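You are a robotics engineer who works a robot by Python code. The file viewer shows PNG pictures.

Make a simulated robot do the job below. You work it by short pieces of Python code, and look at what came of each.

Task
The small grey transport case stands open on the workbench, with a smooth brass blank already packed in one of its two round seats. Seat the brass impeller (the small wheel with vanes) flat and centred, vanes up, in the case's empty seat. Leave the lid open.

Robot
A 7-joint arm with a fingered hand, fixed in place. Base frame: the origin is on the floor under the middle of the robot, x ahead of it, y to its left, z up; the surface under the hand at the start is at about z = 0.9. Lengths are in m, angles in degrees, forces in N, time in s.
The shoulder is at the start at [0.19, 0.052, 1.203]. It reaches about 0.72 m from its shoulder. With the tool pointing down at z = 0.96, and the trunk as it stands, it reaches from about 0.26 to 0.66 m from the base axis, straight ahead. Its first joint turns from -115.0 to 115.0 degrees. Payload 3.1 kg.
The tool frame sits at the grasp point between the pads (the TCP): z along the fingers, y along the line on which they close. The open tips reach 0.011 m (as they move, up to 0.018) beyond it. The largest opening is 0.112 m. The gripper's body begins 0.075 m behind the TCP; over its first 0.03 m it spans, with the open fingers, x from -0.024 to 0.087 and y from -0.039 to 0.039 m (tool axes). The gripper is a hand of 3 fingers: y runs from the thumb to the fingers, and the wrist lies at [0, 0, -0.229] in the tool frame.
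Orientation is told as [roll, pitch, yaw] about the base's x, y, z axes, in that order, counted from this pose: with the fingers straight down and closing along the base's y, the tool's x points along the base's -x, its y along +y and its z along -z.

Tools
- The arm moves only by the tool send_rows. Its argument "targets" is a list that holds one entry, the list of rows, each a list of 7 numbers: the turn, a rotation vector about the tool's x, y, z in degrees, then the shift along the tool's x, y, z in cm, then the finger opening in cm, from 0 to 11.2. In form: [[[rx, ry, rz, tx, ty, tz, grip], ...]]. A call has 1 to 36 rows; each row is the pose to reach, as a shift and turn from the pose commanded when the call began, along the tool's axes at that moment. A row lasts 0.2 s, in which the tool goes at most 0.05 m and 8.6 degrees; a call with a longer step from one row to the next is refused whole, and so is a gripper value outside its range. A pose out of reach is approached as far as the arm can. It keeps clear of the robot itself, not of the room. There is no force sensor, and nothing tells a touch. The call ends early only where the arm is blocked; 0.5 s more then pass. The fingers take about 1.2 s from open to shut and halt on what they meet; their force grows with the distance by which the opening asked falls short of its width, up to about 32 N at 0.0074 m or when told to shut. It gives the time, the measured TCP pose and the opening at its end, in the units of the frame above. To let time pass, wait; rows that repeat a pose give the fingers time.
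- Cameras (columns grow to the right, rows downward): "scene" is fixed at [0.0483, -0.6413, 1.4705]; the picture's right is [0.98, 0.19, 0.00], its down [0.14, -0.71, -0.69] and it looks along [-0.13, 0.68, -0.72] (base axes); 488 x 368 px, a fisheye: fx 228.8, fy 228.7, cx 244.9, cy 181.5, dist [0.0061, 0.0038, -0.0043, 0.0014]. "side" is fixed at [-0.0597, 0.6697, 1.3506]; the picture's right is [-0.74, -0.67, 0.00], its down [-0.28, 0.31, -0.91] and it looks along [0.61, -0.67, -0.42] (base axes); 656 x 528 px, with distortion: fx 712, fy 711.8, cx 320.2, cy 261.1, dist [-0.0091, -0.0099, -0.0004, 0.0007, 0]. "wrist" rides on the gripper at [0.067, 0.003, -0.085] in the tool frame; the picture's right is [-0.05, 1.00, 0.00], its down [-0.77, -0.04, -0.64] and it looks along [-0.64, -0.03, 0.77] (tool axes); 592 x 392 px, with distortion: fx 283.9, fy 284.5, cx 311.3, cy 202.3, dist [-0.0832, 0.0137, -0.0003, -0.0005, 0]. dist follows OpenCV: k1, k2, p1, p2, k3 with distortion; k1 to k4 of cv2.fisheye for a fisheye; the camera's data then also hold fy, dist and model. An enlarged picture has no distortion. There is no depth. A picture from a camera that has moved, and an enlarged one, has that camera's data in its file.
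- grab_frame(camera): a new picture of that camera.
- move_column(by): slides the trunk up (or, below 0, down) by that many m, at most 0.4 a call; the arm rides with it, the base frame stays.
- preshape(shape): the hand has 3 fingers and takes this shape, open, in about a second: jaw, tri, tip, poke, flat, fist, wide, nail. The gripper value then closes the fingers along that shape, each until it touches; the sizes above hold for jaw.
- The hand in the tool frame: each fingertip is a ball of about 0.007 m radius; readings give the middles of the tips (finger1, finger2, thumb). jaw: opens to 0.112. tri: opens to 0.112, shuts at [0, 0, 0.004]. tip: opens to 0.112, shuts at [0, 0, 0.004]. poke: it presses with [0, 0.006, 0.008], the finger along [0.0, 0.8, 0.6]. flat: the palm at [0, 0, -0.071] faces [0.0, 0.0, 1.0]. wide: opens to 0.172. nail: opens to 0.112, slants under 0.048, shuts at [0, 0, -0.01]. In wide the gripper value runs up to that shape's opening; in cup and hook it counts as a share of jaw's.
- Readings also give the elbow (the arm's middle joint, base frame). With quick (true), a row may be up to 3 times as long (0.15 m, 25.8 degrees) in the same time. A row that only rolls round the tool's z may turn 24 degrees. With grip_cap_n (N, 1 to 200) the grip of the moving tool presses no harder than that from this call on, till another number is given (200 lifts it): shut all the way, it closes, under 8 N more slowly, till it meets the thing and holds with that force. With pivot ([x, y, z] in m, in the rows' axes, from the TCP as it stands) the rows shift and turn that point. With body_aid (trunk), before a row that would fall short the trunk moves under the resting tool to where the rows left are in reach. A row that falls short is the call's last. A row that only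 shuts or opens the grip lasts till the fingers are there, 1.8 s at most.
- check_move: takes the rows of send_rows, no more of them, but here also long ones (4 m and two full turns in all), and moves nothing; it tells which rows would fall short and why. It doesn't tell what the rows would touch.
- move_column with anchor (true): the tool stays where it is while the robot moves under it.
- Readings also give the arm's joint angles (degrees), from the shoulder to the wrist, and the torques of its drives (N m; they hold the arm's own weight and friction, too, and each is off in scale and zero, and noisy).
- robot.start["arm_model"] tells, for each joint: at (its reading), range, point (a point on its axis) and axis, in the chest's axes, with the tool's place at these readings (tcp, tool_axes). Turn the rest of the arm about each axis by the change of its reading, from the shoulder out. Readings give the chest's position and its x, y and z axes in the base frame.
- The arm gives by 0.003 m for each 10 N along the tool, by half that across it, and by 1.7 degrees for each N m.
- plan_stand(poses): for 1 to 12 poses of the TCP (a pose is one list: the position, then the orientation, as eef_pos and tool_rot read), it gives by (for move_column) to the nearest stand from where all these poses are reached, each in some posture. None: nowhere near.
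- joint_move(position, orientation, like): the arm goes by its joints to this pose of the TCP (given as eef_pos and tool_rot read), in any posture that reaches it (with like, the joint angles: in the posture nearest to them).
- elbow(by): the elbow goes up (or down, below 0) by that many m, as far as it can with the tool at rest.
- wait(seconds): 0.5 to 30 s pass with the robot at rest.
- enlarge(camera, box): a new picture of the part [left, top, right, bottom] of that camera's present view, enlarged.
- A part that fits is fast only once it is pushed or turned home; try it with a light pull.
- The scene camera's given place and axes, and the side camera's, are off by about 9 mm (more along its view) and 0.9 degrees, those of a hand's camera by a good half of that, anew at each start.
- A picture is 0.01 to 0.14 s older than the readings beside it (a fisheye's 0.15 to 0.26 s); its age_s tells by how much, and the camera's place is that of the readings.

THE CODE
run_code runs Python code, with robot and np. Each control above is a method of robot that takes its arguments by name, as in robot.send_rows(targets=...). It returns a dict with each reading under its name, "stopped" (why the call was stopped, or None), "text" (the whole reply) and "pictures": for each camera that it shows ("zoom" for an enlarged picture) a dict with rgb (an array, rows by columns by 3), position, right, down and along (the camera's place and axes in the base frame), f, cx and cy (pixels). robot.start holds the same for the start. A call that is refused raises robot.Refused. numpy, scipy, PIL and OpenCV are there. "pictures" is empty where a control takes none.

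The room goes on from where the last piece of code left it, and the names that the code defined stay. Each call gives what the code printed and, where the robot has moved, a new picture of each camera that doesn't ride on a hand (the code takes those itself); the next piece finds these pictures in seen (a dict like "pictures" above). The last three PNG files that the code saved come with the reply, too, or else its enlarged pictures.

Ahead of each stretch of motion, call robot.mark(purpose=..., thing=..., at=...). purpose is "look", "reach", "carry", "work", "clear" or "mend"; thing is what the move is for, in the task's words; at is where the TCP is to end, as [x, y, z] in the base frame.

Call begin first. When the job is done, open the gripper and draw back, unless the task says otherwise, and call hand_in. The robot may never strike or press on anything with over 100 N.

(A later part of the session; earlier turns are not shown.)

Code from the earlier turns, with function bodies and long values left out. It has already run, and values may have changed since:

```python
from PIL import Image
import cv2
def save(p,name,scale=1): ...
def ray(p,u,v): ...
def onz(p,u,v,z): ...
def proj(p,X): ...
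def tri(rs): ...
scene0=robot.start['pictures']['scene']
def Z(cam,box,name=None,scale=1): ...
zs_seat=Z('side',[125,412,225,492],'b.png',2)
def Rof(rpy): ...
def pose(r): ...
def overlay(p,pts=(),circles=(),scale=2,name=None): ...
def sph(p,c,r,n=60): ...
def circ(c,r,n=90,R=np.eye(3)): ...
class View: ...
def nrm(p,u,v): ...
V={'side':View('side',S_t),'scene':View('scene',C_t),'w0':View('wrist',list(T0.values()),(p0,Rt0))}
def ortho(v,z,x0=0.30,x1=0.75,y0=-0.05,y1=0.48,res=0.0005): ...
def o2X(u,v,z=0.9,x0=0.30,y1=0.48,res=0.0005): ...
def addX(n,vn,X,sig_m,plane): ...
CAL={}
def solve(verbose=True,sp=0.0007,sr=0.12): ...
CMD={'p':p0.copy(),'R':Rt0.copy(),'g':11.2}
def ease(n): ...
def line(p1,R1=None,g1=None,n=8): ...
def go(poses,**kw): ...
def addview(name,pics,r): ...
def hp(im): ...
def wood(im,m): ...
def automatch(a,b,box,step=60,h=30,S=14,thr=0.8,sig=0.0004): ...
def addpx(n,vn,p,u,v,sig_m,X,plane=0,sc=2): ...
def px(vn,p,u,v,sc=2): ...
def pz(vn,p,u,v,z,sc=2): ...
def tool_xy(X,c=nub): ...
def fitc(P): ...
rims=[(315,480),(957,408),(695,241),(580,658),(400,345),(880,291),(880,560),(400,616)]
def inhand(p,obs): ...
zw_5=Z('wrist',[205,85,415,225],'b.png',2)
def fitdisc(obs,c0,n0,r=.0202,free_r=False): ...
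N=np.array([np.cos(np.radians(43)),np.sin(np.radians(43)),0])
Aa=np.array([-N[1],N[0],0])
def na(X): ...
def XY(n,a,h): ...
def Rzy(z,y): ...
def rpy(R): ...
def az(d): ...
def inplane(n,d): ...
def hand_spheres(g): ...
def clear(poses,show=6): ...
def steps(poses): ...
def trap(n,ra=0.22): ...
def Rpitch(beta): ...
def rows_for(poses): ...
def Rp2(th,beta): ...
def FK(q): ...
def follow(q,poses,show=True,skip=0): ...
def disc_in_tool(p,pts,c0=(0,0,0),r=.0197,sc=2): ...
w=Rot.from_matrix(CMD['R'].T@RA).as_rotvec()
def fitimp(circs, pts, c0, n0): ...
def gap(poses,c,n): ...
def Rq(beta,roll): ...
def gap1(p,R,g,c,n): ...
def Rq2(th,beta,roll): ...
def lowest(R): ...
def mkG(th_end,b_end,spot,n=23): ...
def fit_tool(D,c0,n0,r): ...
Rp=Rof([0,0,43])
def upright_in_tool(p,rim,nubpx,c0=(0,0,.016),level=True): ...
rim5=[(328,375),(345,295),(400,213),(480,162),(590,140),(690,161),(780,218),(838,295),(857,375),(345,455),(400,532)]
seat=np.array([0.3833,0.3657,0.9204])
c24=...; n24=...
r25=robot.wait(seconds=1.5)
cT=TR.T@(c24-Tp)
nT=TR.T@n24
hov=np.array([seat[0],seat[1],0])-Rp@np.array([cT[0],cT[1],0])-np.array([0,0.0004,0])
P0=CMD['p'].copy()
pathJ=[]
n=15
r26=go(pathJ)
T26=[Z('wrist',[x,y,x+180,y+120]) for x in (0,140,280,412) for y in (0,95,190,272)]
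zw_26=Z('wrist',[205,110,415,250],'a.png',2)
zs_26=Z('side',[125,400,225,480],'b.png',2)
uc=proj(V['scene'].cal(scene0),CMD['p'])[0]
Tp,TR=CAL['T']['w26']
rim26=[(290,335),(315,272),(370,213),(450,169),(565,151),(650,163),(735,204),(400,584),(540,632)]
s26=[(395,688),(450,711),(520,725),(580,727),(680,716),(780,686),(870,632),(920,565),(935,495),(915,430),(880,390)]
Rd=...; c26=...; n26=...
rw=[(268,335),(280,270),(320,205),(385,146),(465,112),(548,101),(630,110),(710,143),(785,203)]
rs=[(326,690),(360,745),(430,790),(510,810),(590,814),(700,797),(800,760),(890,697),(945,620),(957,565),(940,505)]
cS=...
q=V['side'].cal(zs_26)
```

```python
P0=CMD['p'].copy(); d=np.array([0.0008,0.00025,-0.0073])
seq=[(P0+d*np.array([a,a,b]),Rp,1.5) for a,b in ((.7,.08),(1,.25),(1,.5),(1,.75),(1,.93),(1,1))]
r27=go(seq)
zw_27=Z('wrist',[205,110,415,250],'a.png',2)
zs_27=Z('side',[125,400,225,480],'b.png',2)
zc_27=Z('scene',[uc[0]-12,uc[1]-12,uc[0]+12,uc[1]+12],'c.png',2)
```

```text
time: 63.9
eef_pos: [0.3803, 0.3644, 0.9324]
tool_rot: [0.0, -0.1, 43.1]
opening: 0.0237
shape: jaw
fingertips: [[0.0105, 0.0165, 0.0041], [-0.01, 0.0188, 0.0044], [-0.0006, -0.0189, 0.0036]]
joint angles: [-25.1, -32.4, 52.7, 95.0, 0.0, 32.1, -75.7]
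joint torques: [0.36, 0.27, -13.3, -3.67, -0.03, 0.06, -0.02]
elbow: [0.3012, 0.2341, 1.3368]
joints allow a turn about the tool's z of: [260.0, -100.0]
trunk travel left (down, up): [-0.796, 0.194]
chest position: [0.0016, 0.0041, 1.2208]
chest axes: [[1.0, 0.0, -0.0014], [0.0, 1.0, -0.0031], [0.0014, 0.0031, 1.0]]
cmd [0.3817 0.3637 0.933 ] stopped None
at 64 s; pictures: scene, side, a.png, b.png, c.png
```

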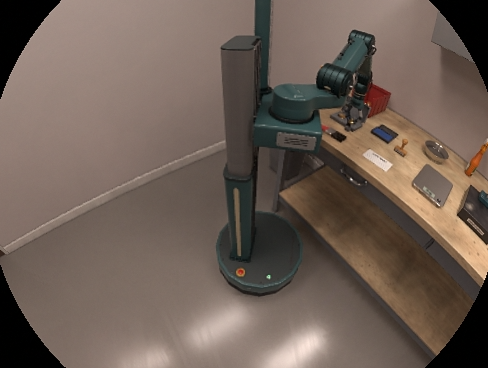

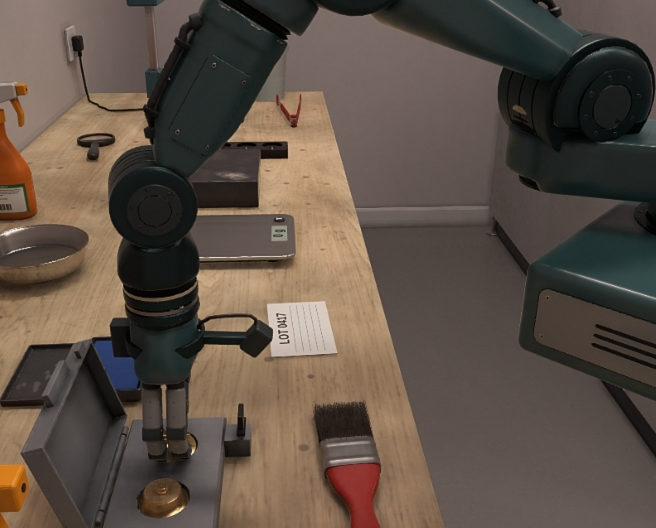

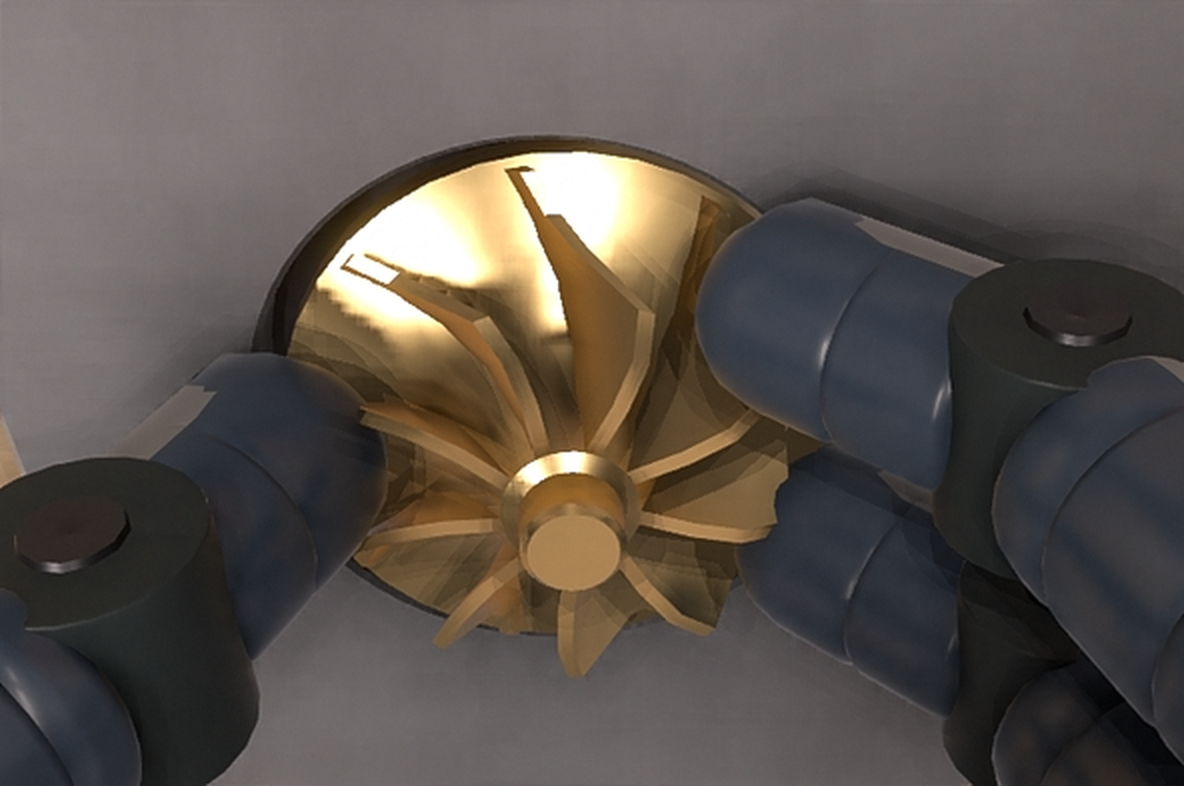

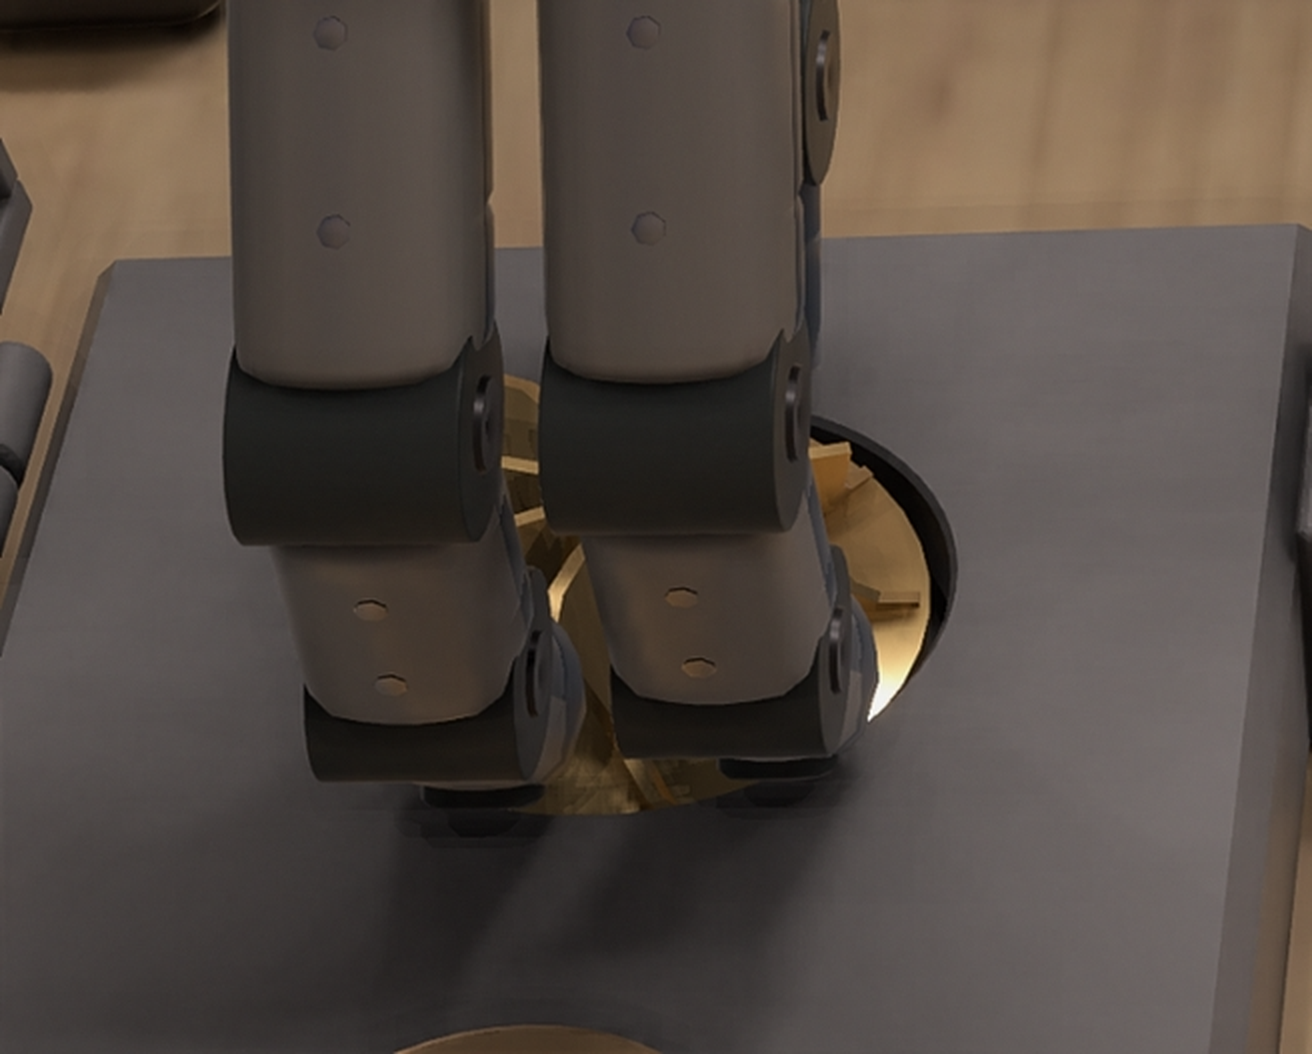

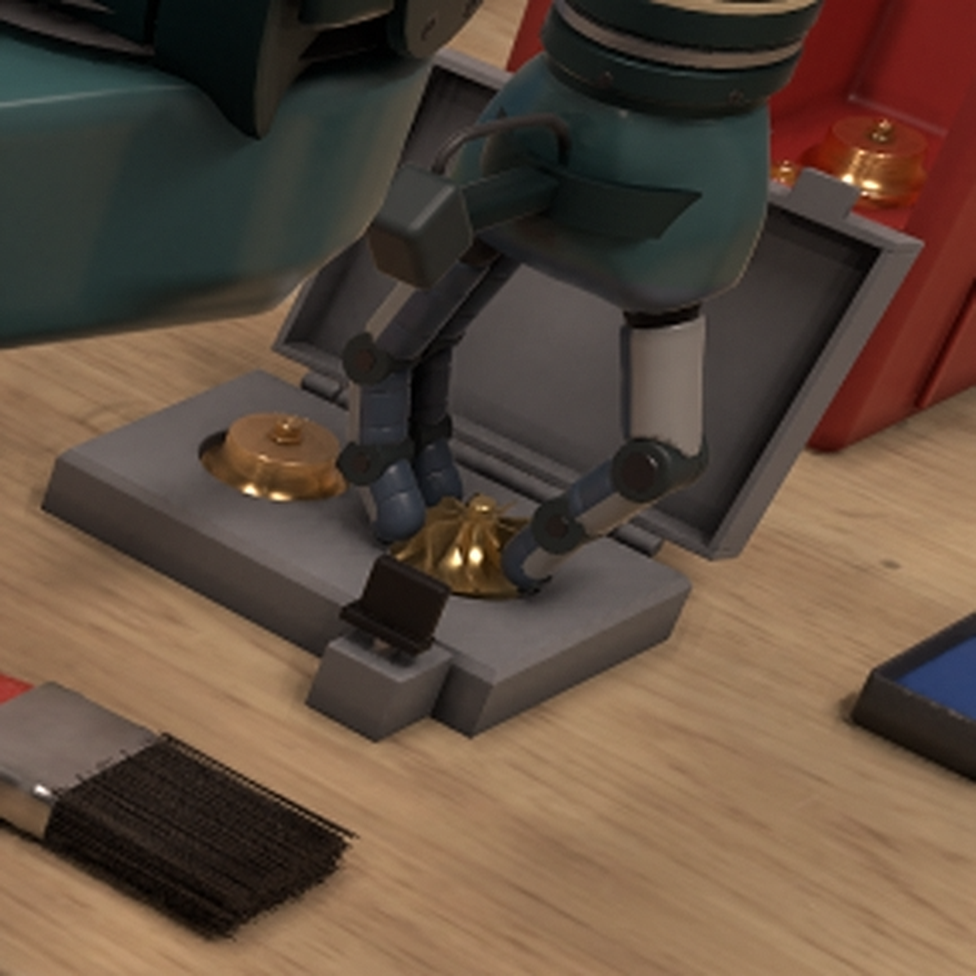

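```python
o=CAL['o']; 
rw27=[(254,345),(272,290),(315,228),(380,176),(460,144),(545,135),(630,146),(705,175),(760,211),(350,570),(410,606),(540,634)]
cs,ns=fit_tool([CAL['R']@nrm(zw_27,(a+.5)/2-.5,(b+.5)/2-.5) for a,b in rw27],np.array([-.003,0,.012]),np.array([0,0.001,-1.]),.0219)
Dl=[CAL['R']@nrm(zw_27,(a+.5)/2-.5,(b+.5)/2-.5) for a,b in rw27]
for z in (.0115,.012,.0125): print(z,fitc([o+d*(z-o[2])/d[2] for d in Dl]))
pc=CMD['p']+Rp@np.array([0,-0.0007,0])
robot.mark(purpose='carry',thing='brass impeller',at=[float(a) for a in pc.round(4)])
r28=go([(pc,Rp,1.5),(pc,Rp,1.5)])
robot.mark(purpose='clear',thing='brass impeller',at=[float(a) for a in pc.round(4)])
r29=go([(pc,Rp,4.0)])
zw_29=Z('wrist',[205,110,415,250],'a.png',2)
zs_29=Z('side',[125,400,225,480],'b.png',2)
zc_29=Z('scene',[uc[0]-12,uc[1]-12,uc[0]+12,uc[1]+12],'c.png',2)
```

```text
c [-3.809  -1.0914 13.324 ] n [ 0.0292  0.0228 -0.9993] phi 2.1 rms 0.05
0.0115 (array([-0.0028, -0.0007]), np.float64(0.021927192055473627), np.float64(0.00010989991263090378))
0.012 (array([-0.0032, -0.0008]), np.float64(0.02204374365214931), np.float64(0.00011048407362421626))
0.0125 (array([-0.0035, -0.0008]), np.float64(0.02216029524882499), np.float64(0.00011106823461752684))
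time: 64.4
eef_pos: [0.3817, 0.3638, 0.9331]
tool_rot: [0.0, -0.1, 43.1]
opening: 0.0237
shape: jaw
fingertips: [[0.0105, 0.0165, 0.0041], [-0.01, 0.0188, 0.0044], [-0.0006, -0.0189, 0.0036]]
joint angles: [-24.9, -32.4, 52.6, 95.1, 0.0, 32.0, -75.8]
joint torques: [0.09, -0.05, -13.48, -2.68, 0.0, 0.01, 0.01]
elbow: [0.2976, 0.232, 1.336]
joints allow a turn about the tool's z of: [260.0, -100.0]
trunk travel left (down, up): [-0.796, 0.194]
chest position: [0.0016, 0.004, 1.2208]
chest axes: [[1.0, 0.0, -0.0014], [0.0, 1.0, -0.003], [0.0014, 0.003, 1.0]]
cmd [0.3822 0.3632 0.933 ] stopped None
time: 65.6
eef_pos: [0.3816, 0.3638, 0.9333]
tool_rot: [0.0, -0.1, 43.1]
opening: 0.0398
shape: jaw
fingertips: [[0.0102, 0.0255, 0.0039], [-0.0106, 0.0278, 0.0041], [0.0001, -0.0267, 0.0029]]
joint angles: [-24.9, -32.4, 52.6, 95.1, 0.0, 32.0, -75.8]
joint torques: [-0.09, -0.12, -12.59, -2.62, -0.01, 0.02, 0.08]
elbow: [0.2976, 0.232, 1.336]
joints allow a turn about the tool's z of: [260.0, -100.0]
trunk travel left (down, up): [-0.796, 0.194]
chest position: [0.0015, 0.0039, 1.2208]
chest axes: [[1.0, 0.0, -0.0013], [0.0, 1.0, -0.003], [0.0013, 0.003, 1.0]]
cmd [0.3822 0.3632 0.933 ] stopped None
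at 66 s; pictures: scene, side, a.png, b.png, c.png
```

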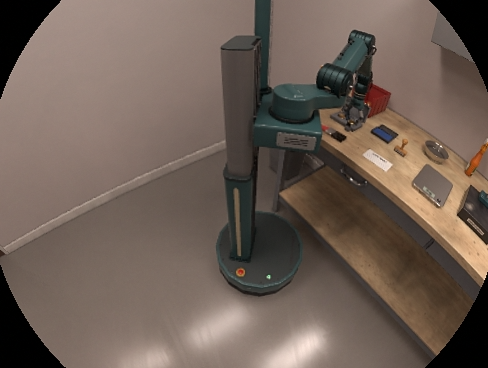

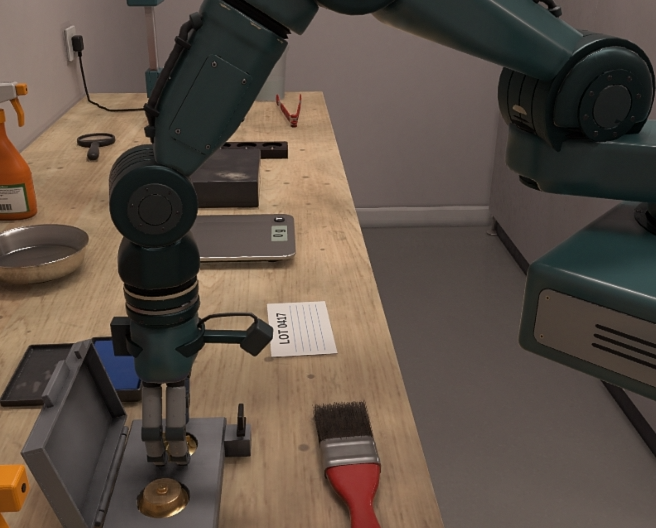

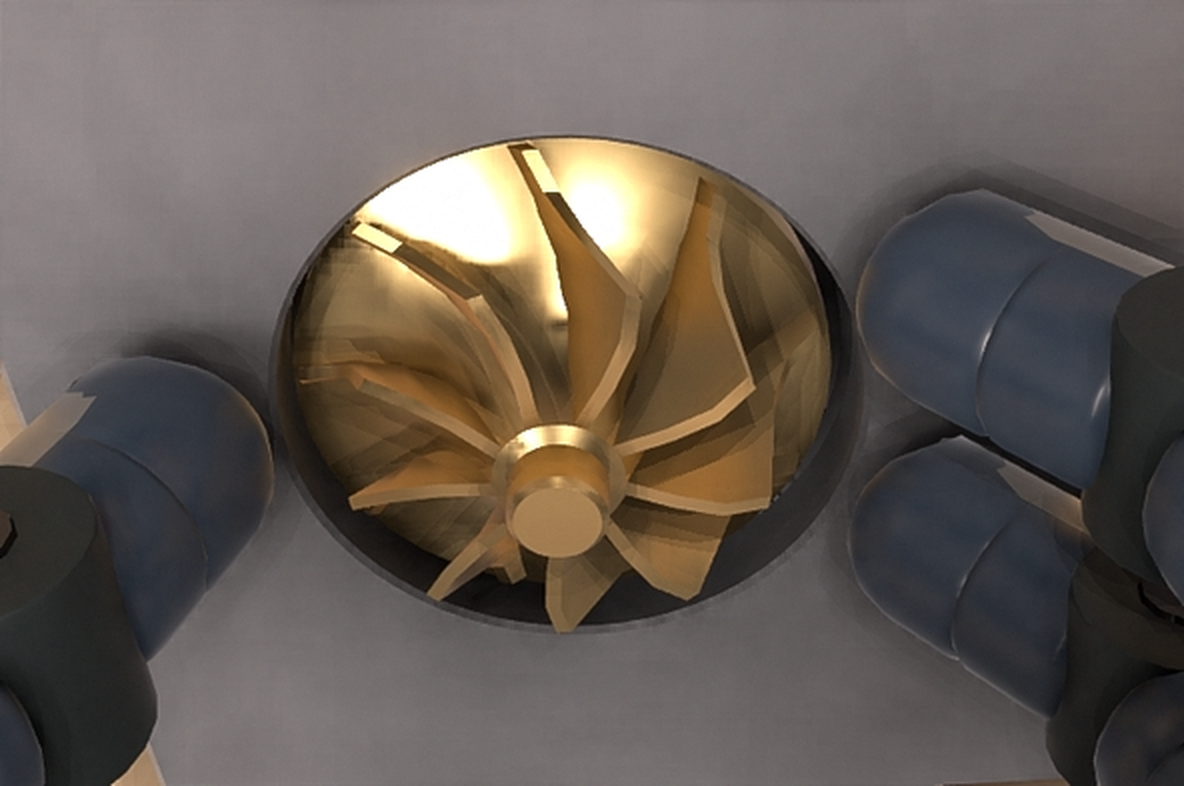

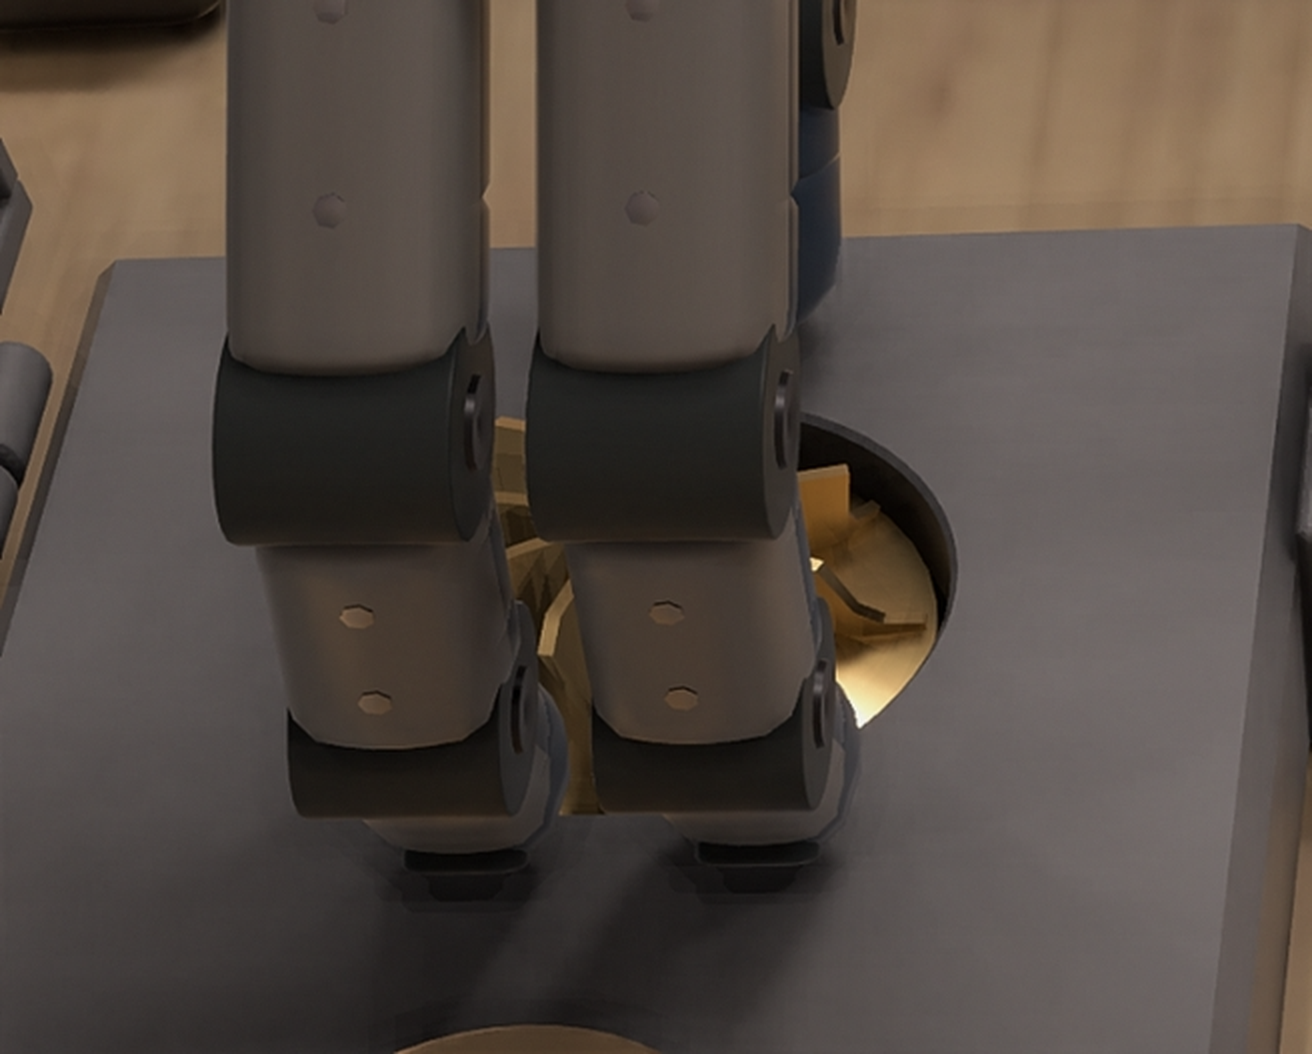

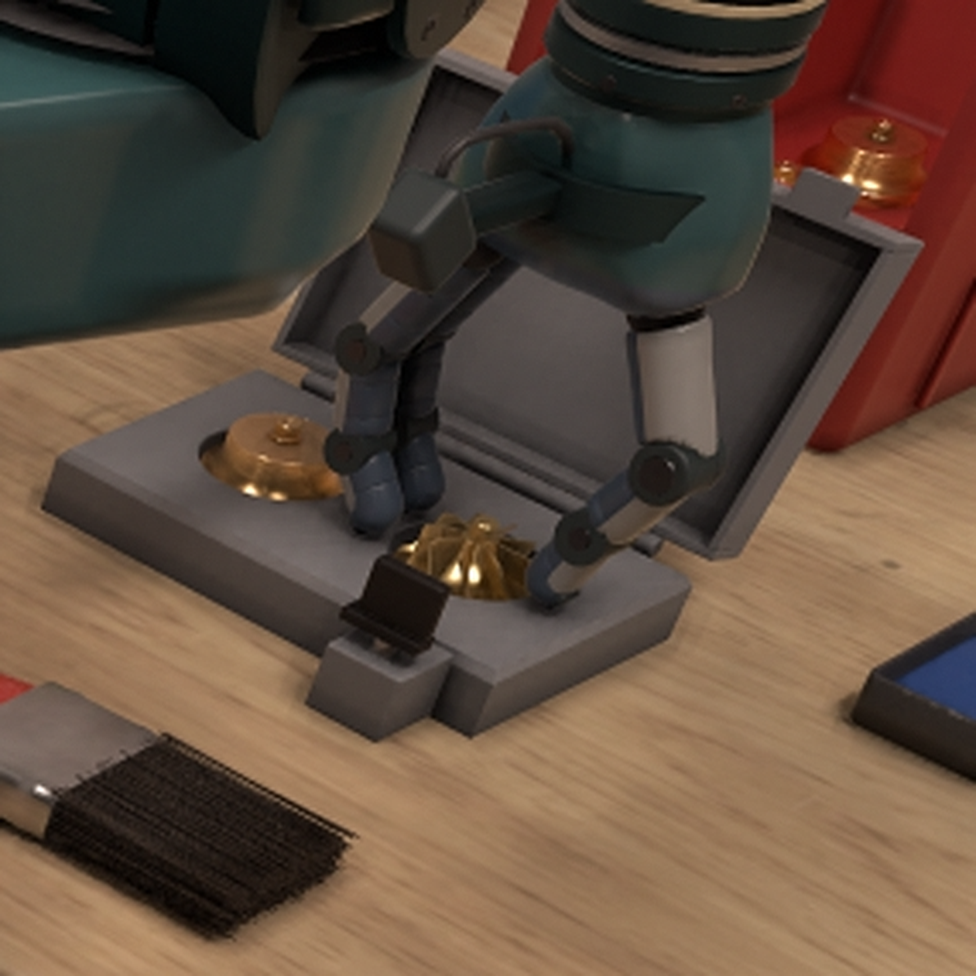

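```python
print(CMD)
print(N,Aa)
path=line(CMD['p']+np.array([0,0,.12])-N*.015, None, 7.0, n=9)
for p,R,g in path: print(np.round(p,4),round(g,2))
```

```text
{'p': array([0.3822, 0.3632, 0.933 ]), 'R': array([[-0.7314, -0.682 ,  0.    ],
       [-0.682 ,  0.7314,  0.    ],
       [ 0.    ,  0.    , -1.    ]]), 'g': 4.0}
[0.7314 0.682  0.    ] [-0.682   0.7314  0.    ]
[0.3818 0.3629 0.9366] 4.09
[0.3809 0.362  0.9471] 4.35
[0.3794 0.3606 0.963 ] 4.75
[0.3776 0.359  0.9826] 5.24
[0.3757 0.3572 1.0034] 5.76
[0.3739 0.3555 1.023 ] 6.25
[0.3725 0.3542 1.039 ] 6.65
[0.3715 0.3533 1.0494] 6.91
[0.3712 0.353  1.053 ] 7.0
at 66 s; pictures: none, as the robot has not moved
```

```python
end=CMD['p']+np.array([0,0,.13])-N*.02
p0=CMD['p'].copy()
path=[]
for s in ease(9):
    dz=.13*s
    t=max(0,(dz-.02)/.11)
    path.append((p0+np.array([0,0,dz])-N*.02*t, CMD['R'], 4.0+3.5*t))
clear(path); steps(path)
robot.mark(purpose='clear', thing='brass impeller', at=[float(x) for x in end])
r=go(path)
zs30=Z('side',[125,400,225,480],'zs_30',2)
w=robot.grab_frame(camera='wrist')['pictures']['wrist']; save(w,'w_30',2)
```

```text
[('case', np.float64(3.9), 0, 0), ('blank', np.float64(7.9), 0, 6), ('lid5', np.float64(20.1), 0, 19), ('lid4', np.float64(21.0), 0, 19), ('lid0', np.float64(23.7), 0, 6), ('bench', np.float64(24.4), 0, 0)]
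max step 0.0229 0.0 rows 9
time: 67.9
eef_pos: [0.3677, 0.3499, 1.0641]
tool_rot: [0.0, -0.1, 43.1]
opening: 0.0736
shape: jaw
fingertips: [[0.0103, 0.0435, 0.0047], [-0.0103, 0.0434, 0.0044], [0.0006, -0.0451, 0.0033]]
joint angles: [-23.9, -34.6, 28.6, 100.6, 0.0, 50.6, -74.6]
joint torques: [0.14, 0.28, -10.32, -3.88, 0.01, 0.1, -0.04]
elbow: [0.2632, 0.1771, 1.4114]
joints allow a turn about the tool's z of: [260.0, -100.0]
trunk travel left (down, up): [-0.796, 0.194]
chest position: [0.0015, 0.0032, 1.2215]
chest axes: [[1.0, 0.0, -0.0012], [0.0, 1.0, -0.0028], [0.0012, 0.0028, 1.0]]
cmd [0.3675 0.3496 1.063 ] stopped None
Traceback (most recent call last):
  File "code65", line 11, in <module>
    zs30=Z('side',[125,400,225,480],'zs_30',2)
  File "code3", line 3, in Z
    if name: save(p,name,scale)
             ~~~~^^^^^^^^^^^^^^
  File "code1", line 10, in save
    im.save(name)
    ~~~~~~~^^^^^^
ValueError: unknown file extension:
at 68 s; pictures: scene, side, 458_zoom.png
```

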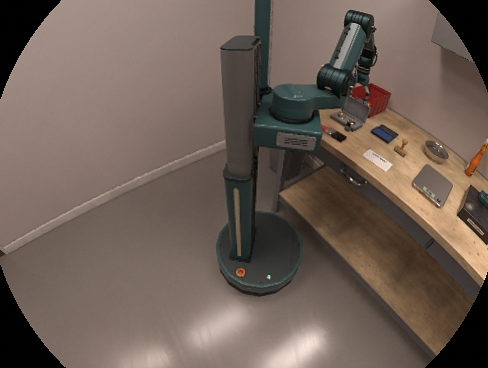

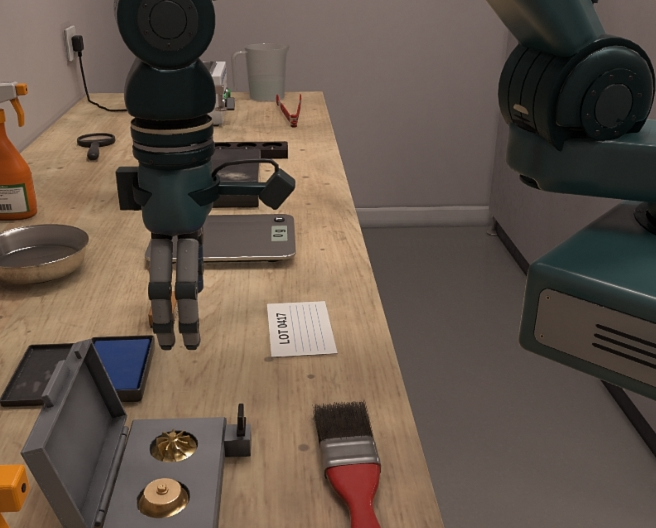

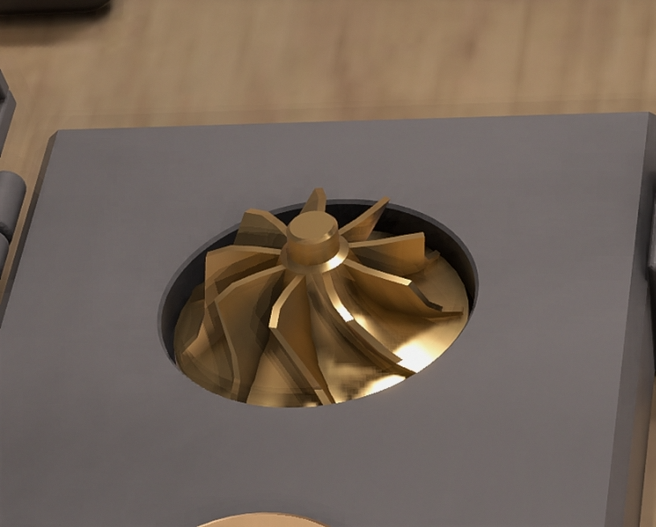

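```python
zs30=Z('side',[125,400,225,480],'zs_30.png',2)
w=robot.grab_frame(camera='wrist')['pictures']['wrist']; save(w,'w_30.png',2)
print(list(V.keys())[-12:])
```

```text
['w5', 'w6', 'w10', 'w11', 'w12', 'w14', 'w17', 'w19', 'w21', 'w22', 'w24', 'w26']
at 68 s; pictures: zs_30.png, w_30.png
```

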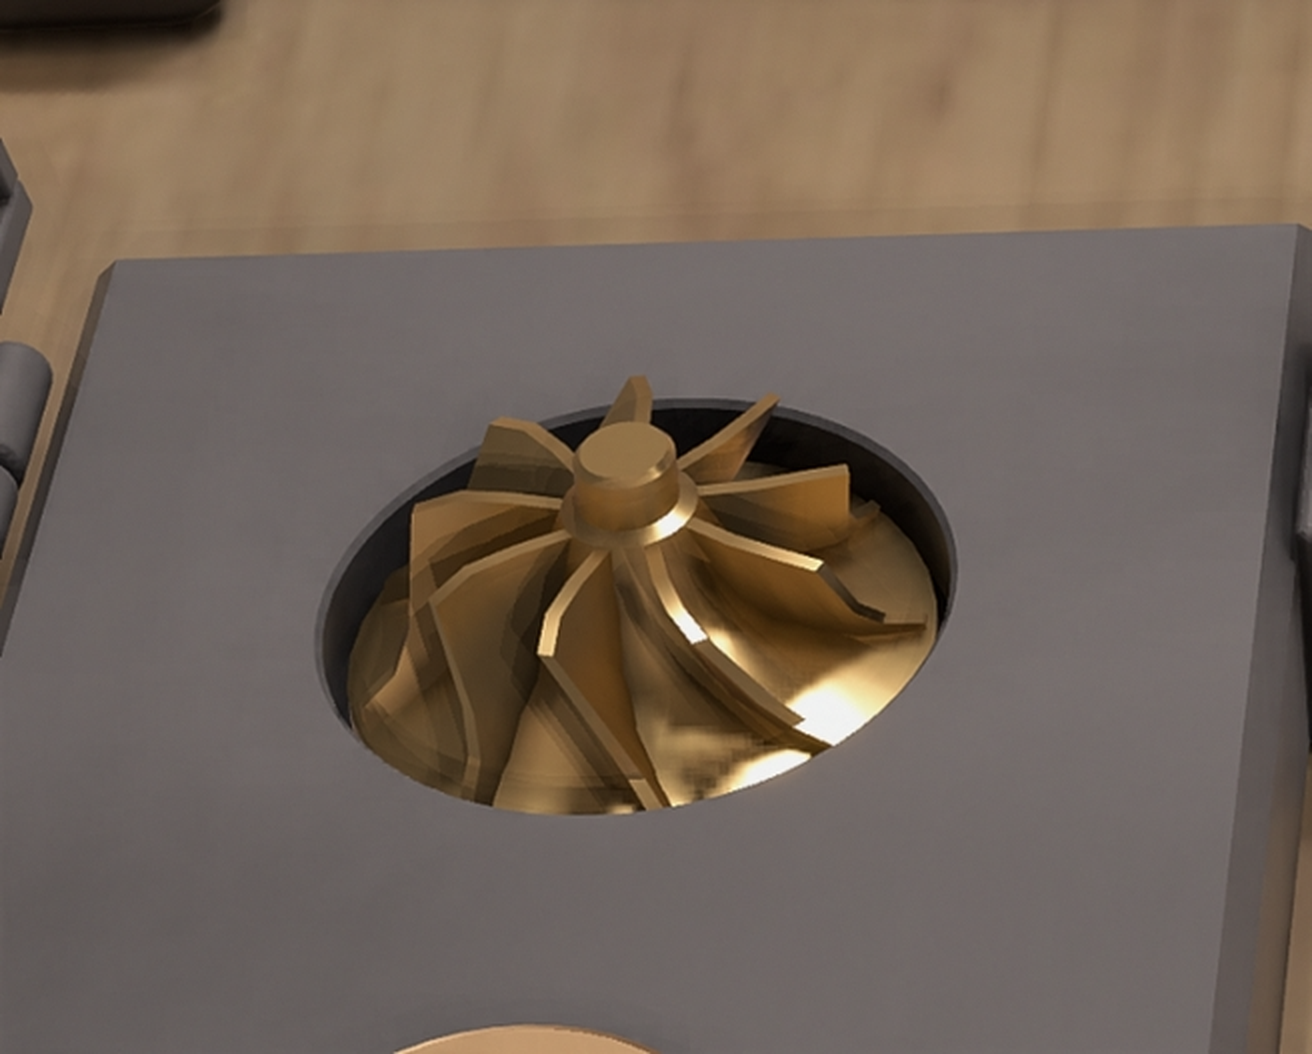

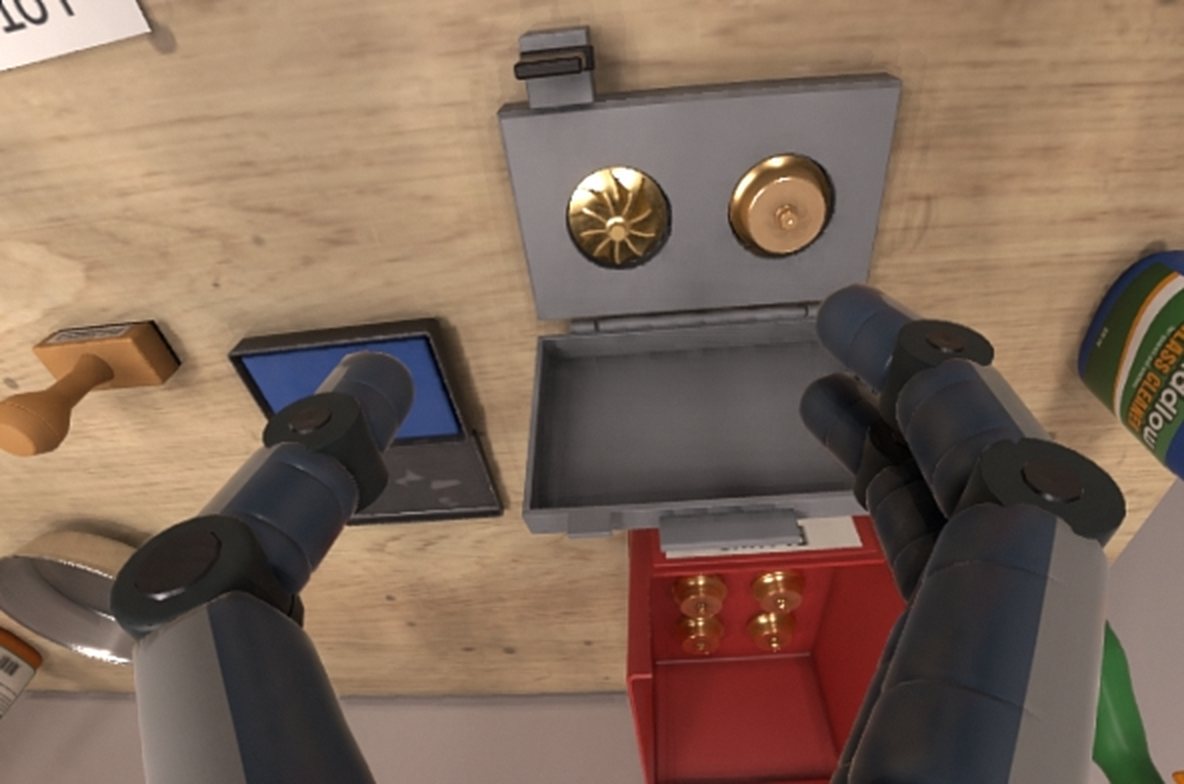

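```python
zw30=Z('wrist',[260,75,360,141],'zw_30.png',2)
# side view: seat edge and impeller
seat=[(316,640),(345,553),(420,475),(700,400),(860,435),(940,505),(957,570),(930,655),(830,747),(670,805),(570,814),(440,790),(352,728)]
P=[pz('side',zs30,u,v,0.9202) for u,v in seat]
print('seat',fitc(P))
rim=[(350,690),(352,650),(375,602),(770,465),(895,520),(925,560),(936,600)]
for z in (0.914,0.915,0.916,0.917,0.918):
    print(z,fitc([pz('side',zs30,u,v,z) for u,v in rim]))
tips=[(639,378),(775,396),(848,466),(821,566),(700,640),(546,654),(432,602),(413,506),(494,420)]
for z in (0.926,0.927,0.928,0.929):
    print('tips',z,fitc([pz('side',zs30,u,v,z) for u,v in tips]))
for z in (0.931,0.932,0.933,0.934): print('nub',z,pz('side',zs30,624,450,z))
```

```text
seat (array([0.3838, 0.3655]), np.float64(0.021964214773692727), np.float64(0.00014934155396153438))
0.914 (array([0.386 , 0.3638]), np.float64(0.020360230064030947), np.float64(8.017702082765374e-05))
0.915 (array([0.385 , 0.3645]), np.float64(0.020313415006811393), np.float64(7.999266673117753e-05))
0.916 (array([0.3839, 0.3652]), np.float64(0.020266599949600134), np.float64(7.980831263470609e-05))
0.917 (array([0.3829, 0.3659]), np.float64(0.020219784892380757), np.float64(7.962395853824152e-05))
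0.918 (array([0.3819, 0.3666]), np.float64(0.020172969835166275), np.float64(7.943960444177644e-05))
tips 0.926 (array([0.3855, 0.3643]), np.float64(0.015154005312465869), np.float64(0.00011685050754205887))
tips 0.927 (array([0.3845, 0.365 ]), np.float64(0.015118172424121275), np.float64(0.00011657420493410602))
tips 0.928 (array([0.3834, 0.3657]), np.float64(0.015082339535802096), np.float64(0.0001162979023261585))
tips 0.929 (array([0.3824, 0.3664]), np.float64(0.015046506647463317), np.float64(0.00011602159971822752))
nub 0.931 [0.3861 0.3638 0.931 ]
nub 0.932 [0.385  0.3646 0.932 ]
nub 0.933 [0.3839 0.3653 0.933 ]
nub 0.934 [0.3829 0.366  0.934 ]
at 68 s; pictures: zw_30.png
```

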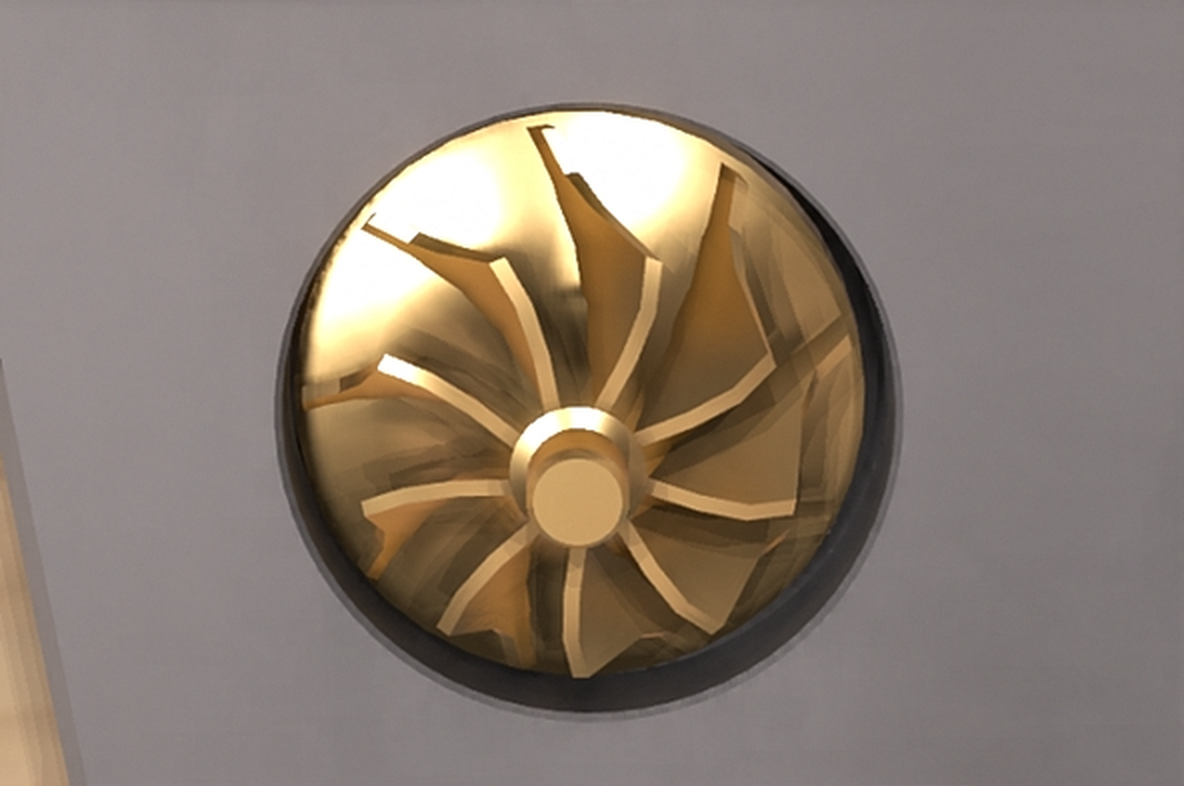

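```python
addview('w30',[w],r) if False else None
def rayw(p,u,v): return ray(p,(u+.5)/2-.5,(v+.5)/2-.5)
def pzw(u,v,z):
    o,d=rayw(zw30,u,v); return o+d*(z-o[2])/d[2]
seatw=[(275,400),(300,283),(400,163),(590,102),(760,148),(870,275),(903,410),(870,555),(760,672),(585,722),(420,675),(310,545)]
cw,rw,sw=fitc([pzw(u,v,.9202) for u,v in seatw]); print('seat',cw,rw,sw)
rimw=[(301,420),(320,503),(372,580),(450,642),(535,670),(640,668),(730,635),(810,555),(852,470),(865,390),(850,305),(800,215)]
ci,ri,si=fitc([pzw(u,v,.916) for u,v in rimw]); print('rim',ci,ri,si,'off mm',(ci-cw)*1e3)
nb=pzw(578,502,.933); print('nub off mm',(nb[:2]-cw)*1e3,'nub-rim mm',(nb[:2]-ci)*1e3,'tilt deg',np.degrees(np.linalg.norm(nb[:2]-ci)/.017))
a=np.asarray(robot.start['pictures']['side']['rgb']).astype(np.uint8); b=np.asarray(robot.grab_frame(camera='side')['pictures']['side']['rgb']).astype(np.uint8)
Image.fromarray(np.hstack([a,b])).save('cmp_side.png')
a=np.asarray(robot.start['pictures']['scene']['rgb']).astype(np.uint8)[60:260,290:488]; b=np.asarray(robot.grab_frame(camera='scene')['pictures']['scene']['rgb']).astype(np.uint8)[60:260,290:488]
Image.fromarray(cv2.resize(np.hstack([a,b]),None,fx=3,fy=3,interpolation=cv2.INTER_CUBIC)).save('cmp_scene.png')
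```

```text
seat [0.3846 0.364 ] 0.02237273350835472 0.00014885247420212358
rim [0.3851 0.3636] 0.020382903129838977 0.0001225395735695082 off mm [ 0.5044 -0.3646]
nub off mm [ 0.4081 -0.601 ] nub-rim mm [-0.0963 -0.2364] tilt deg 0.860378662946992
at 68 s; pictures: cmp_side.png, cmp_scene.png
```

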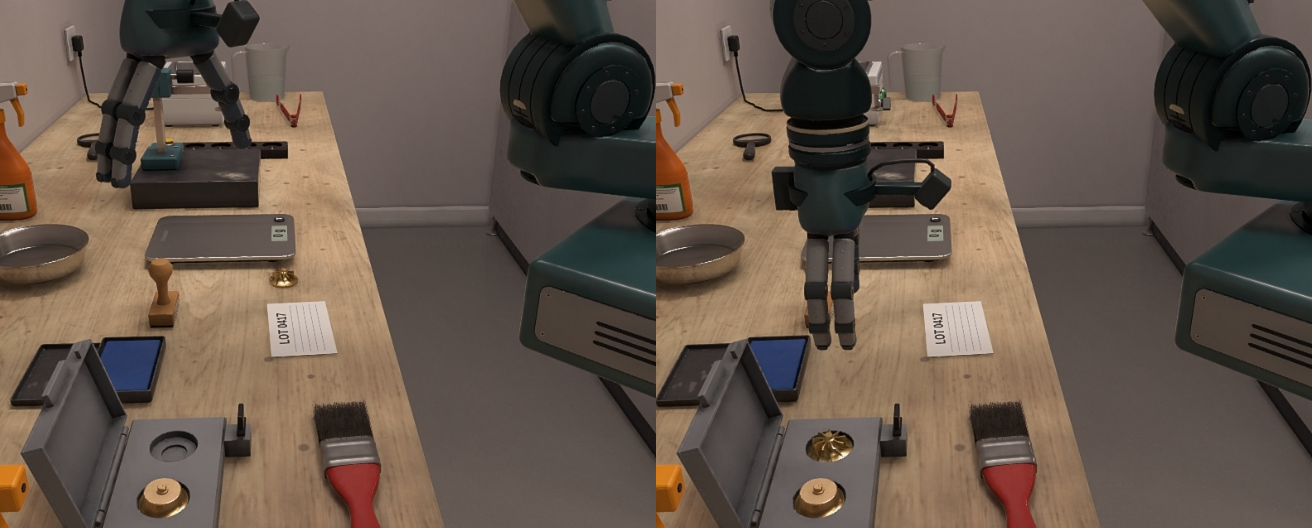

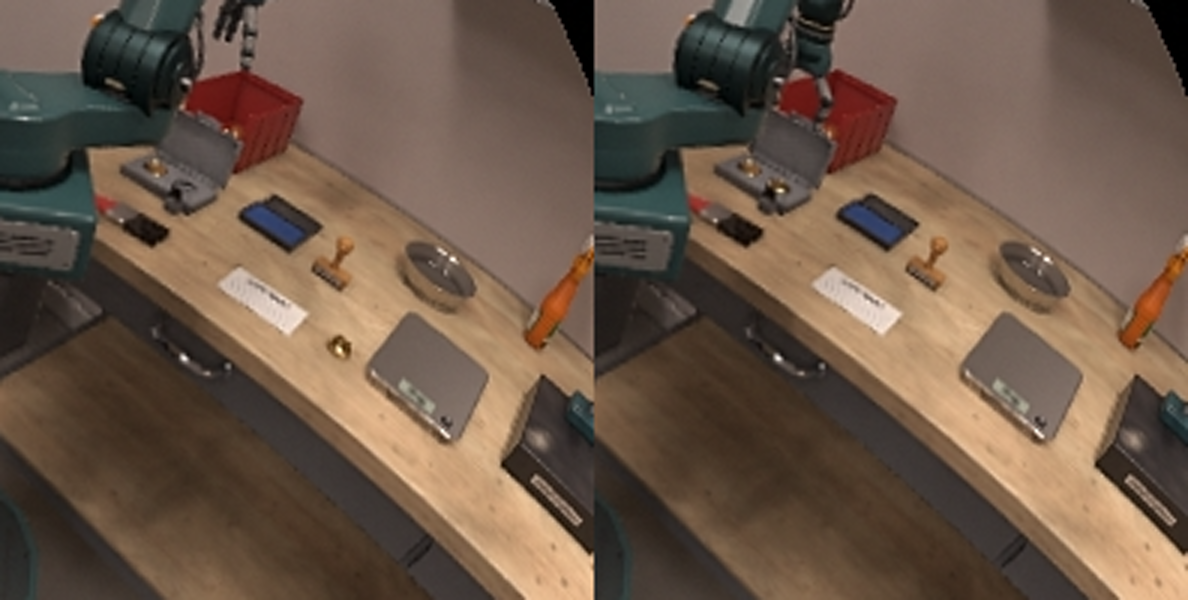

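Request:
hand_in()

```text
Handed in.
```

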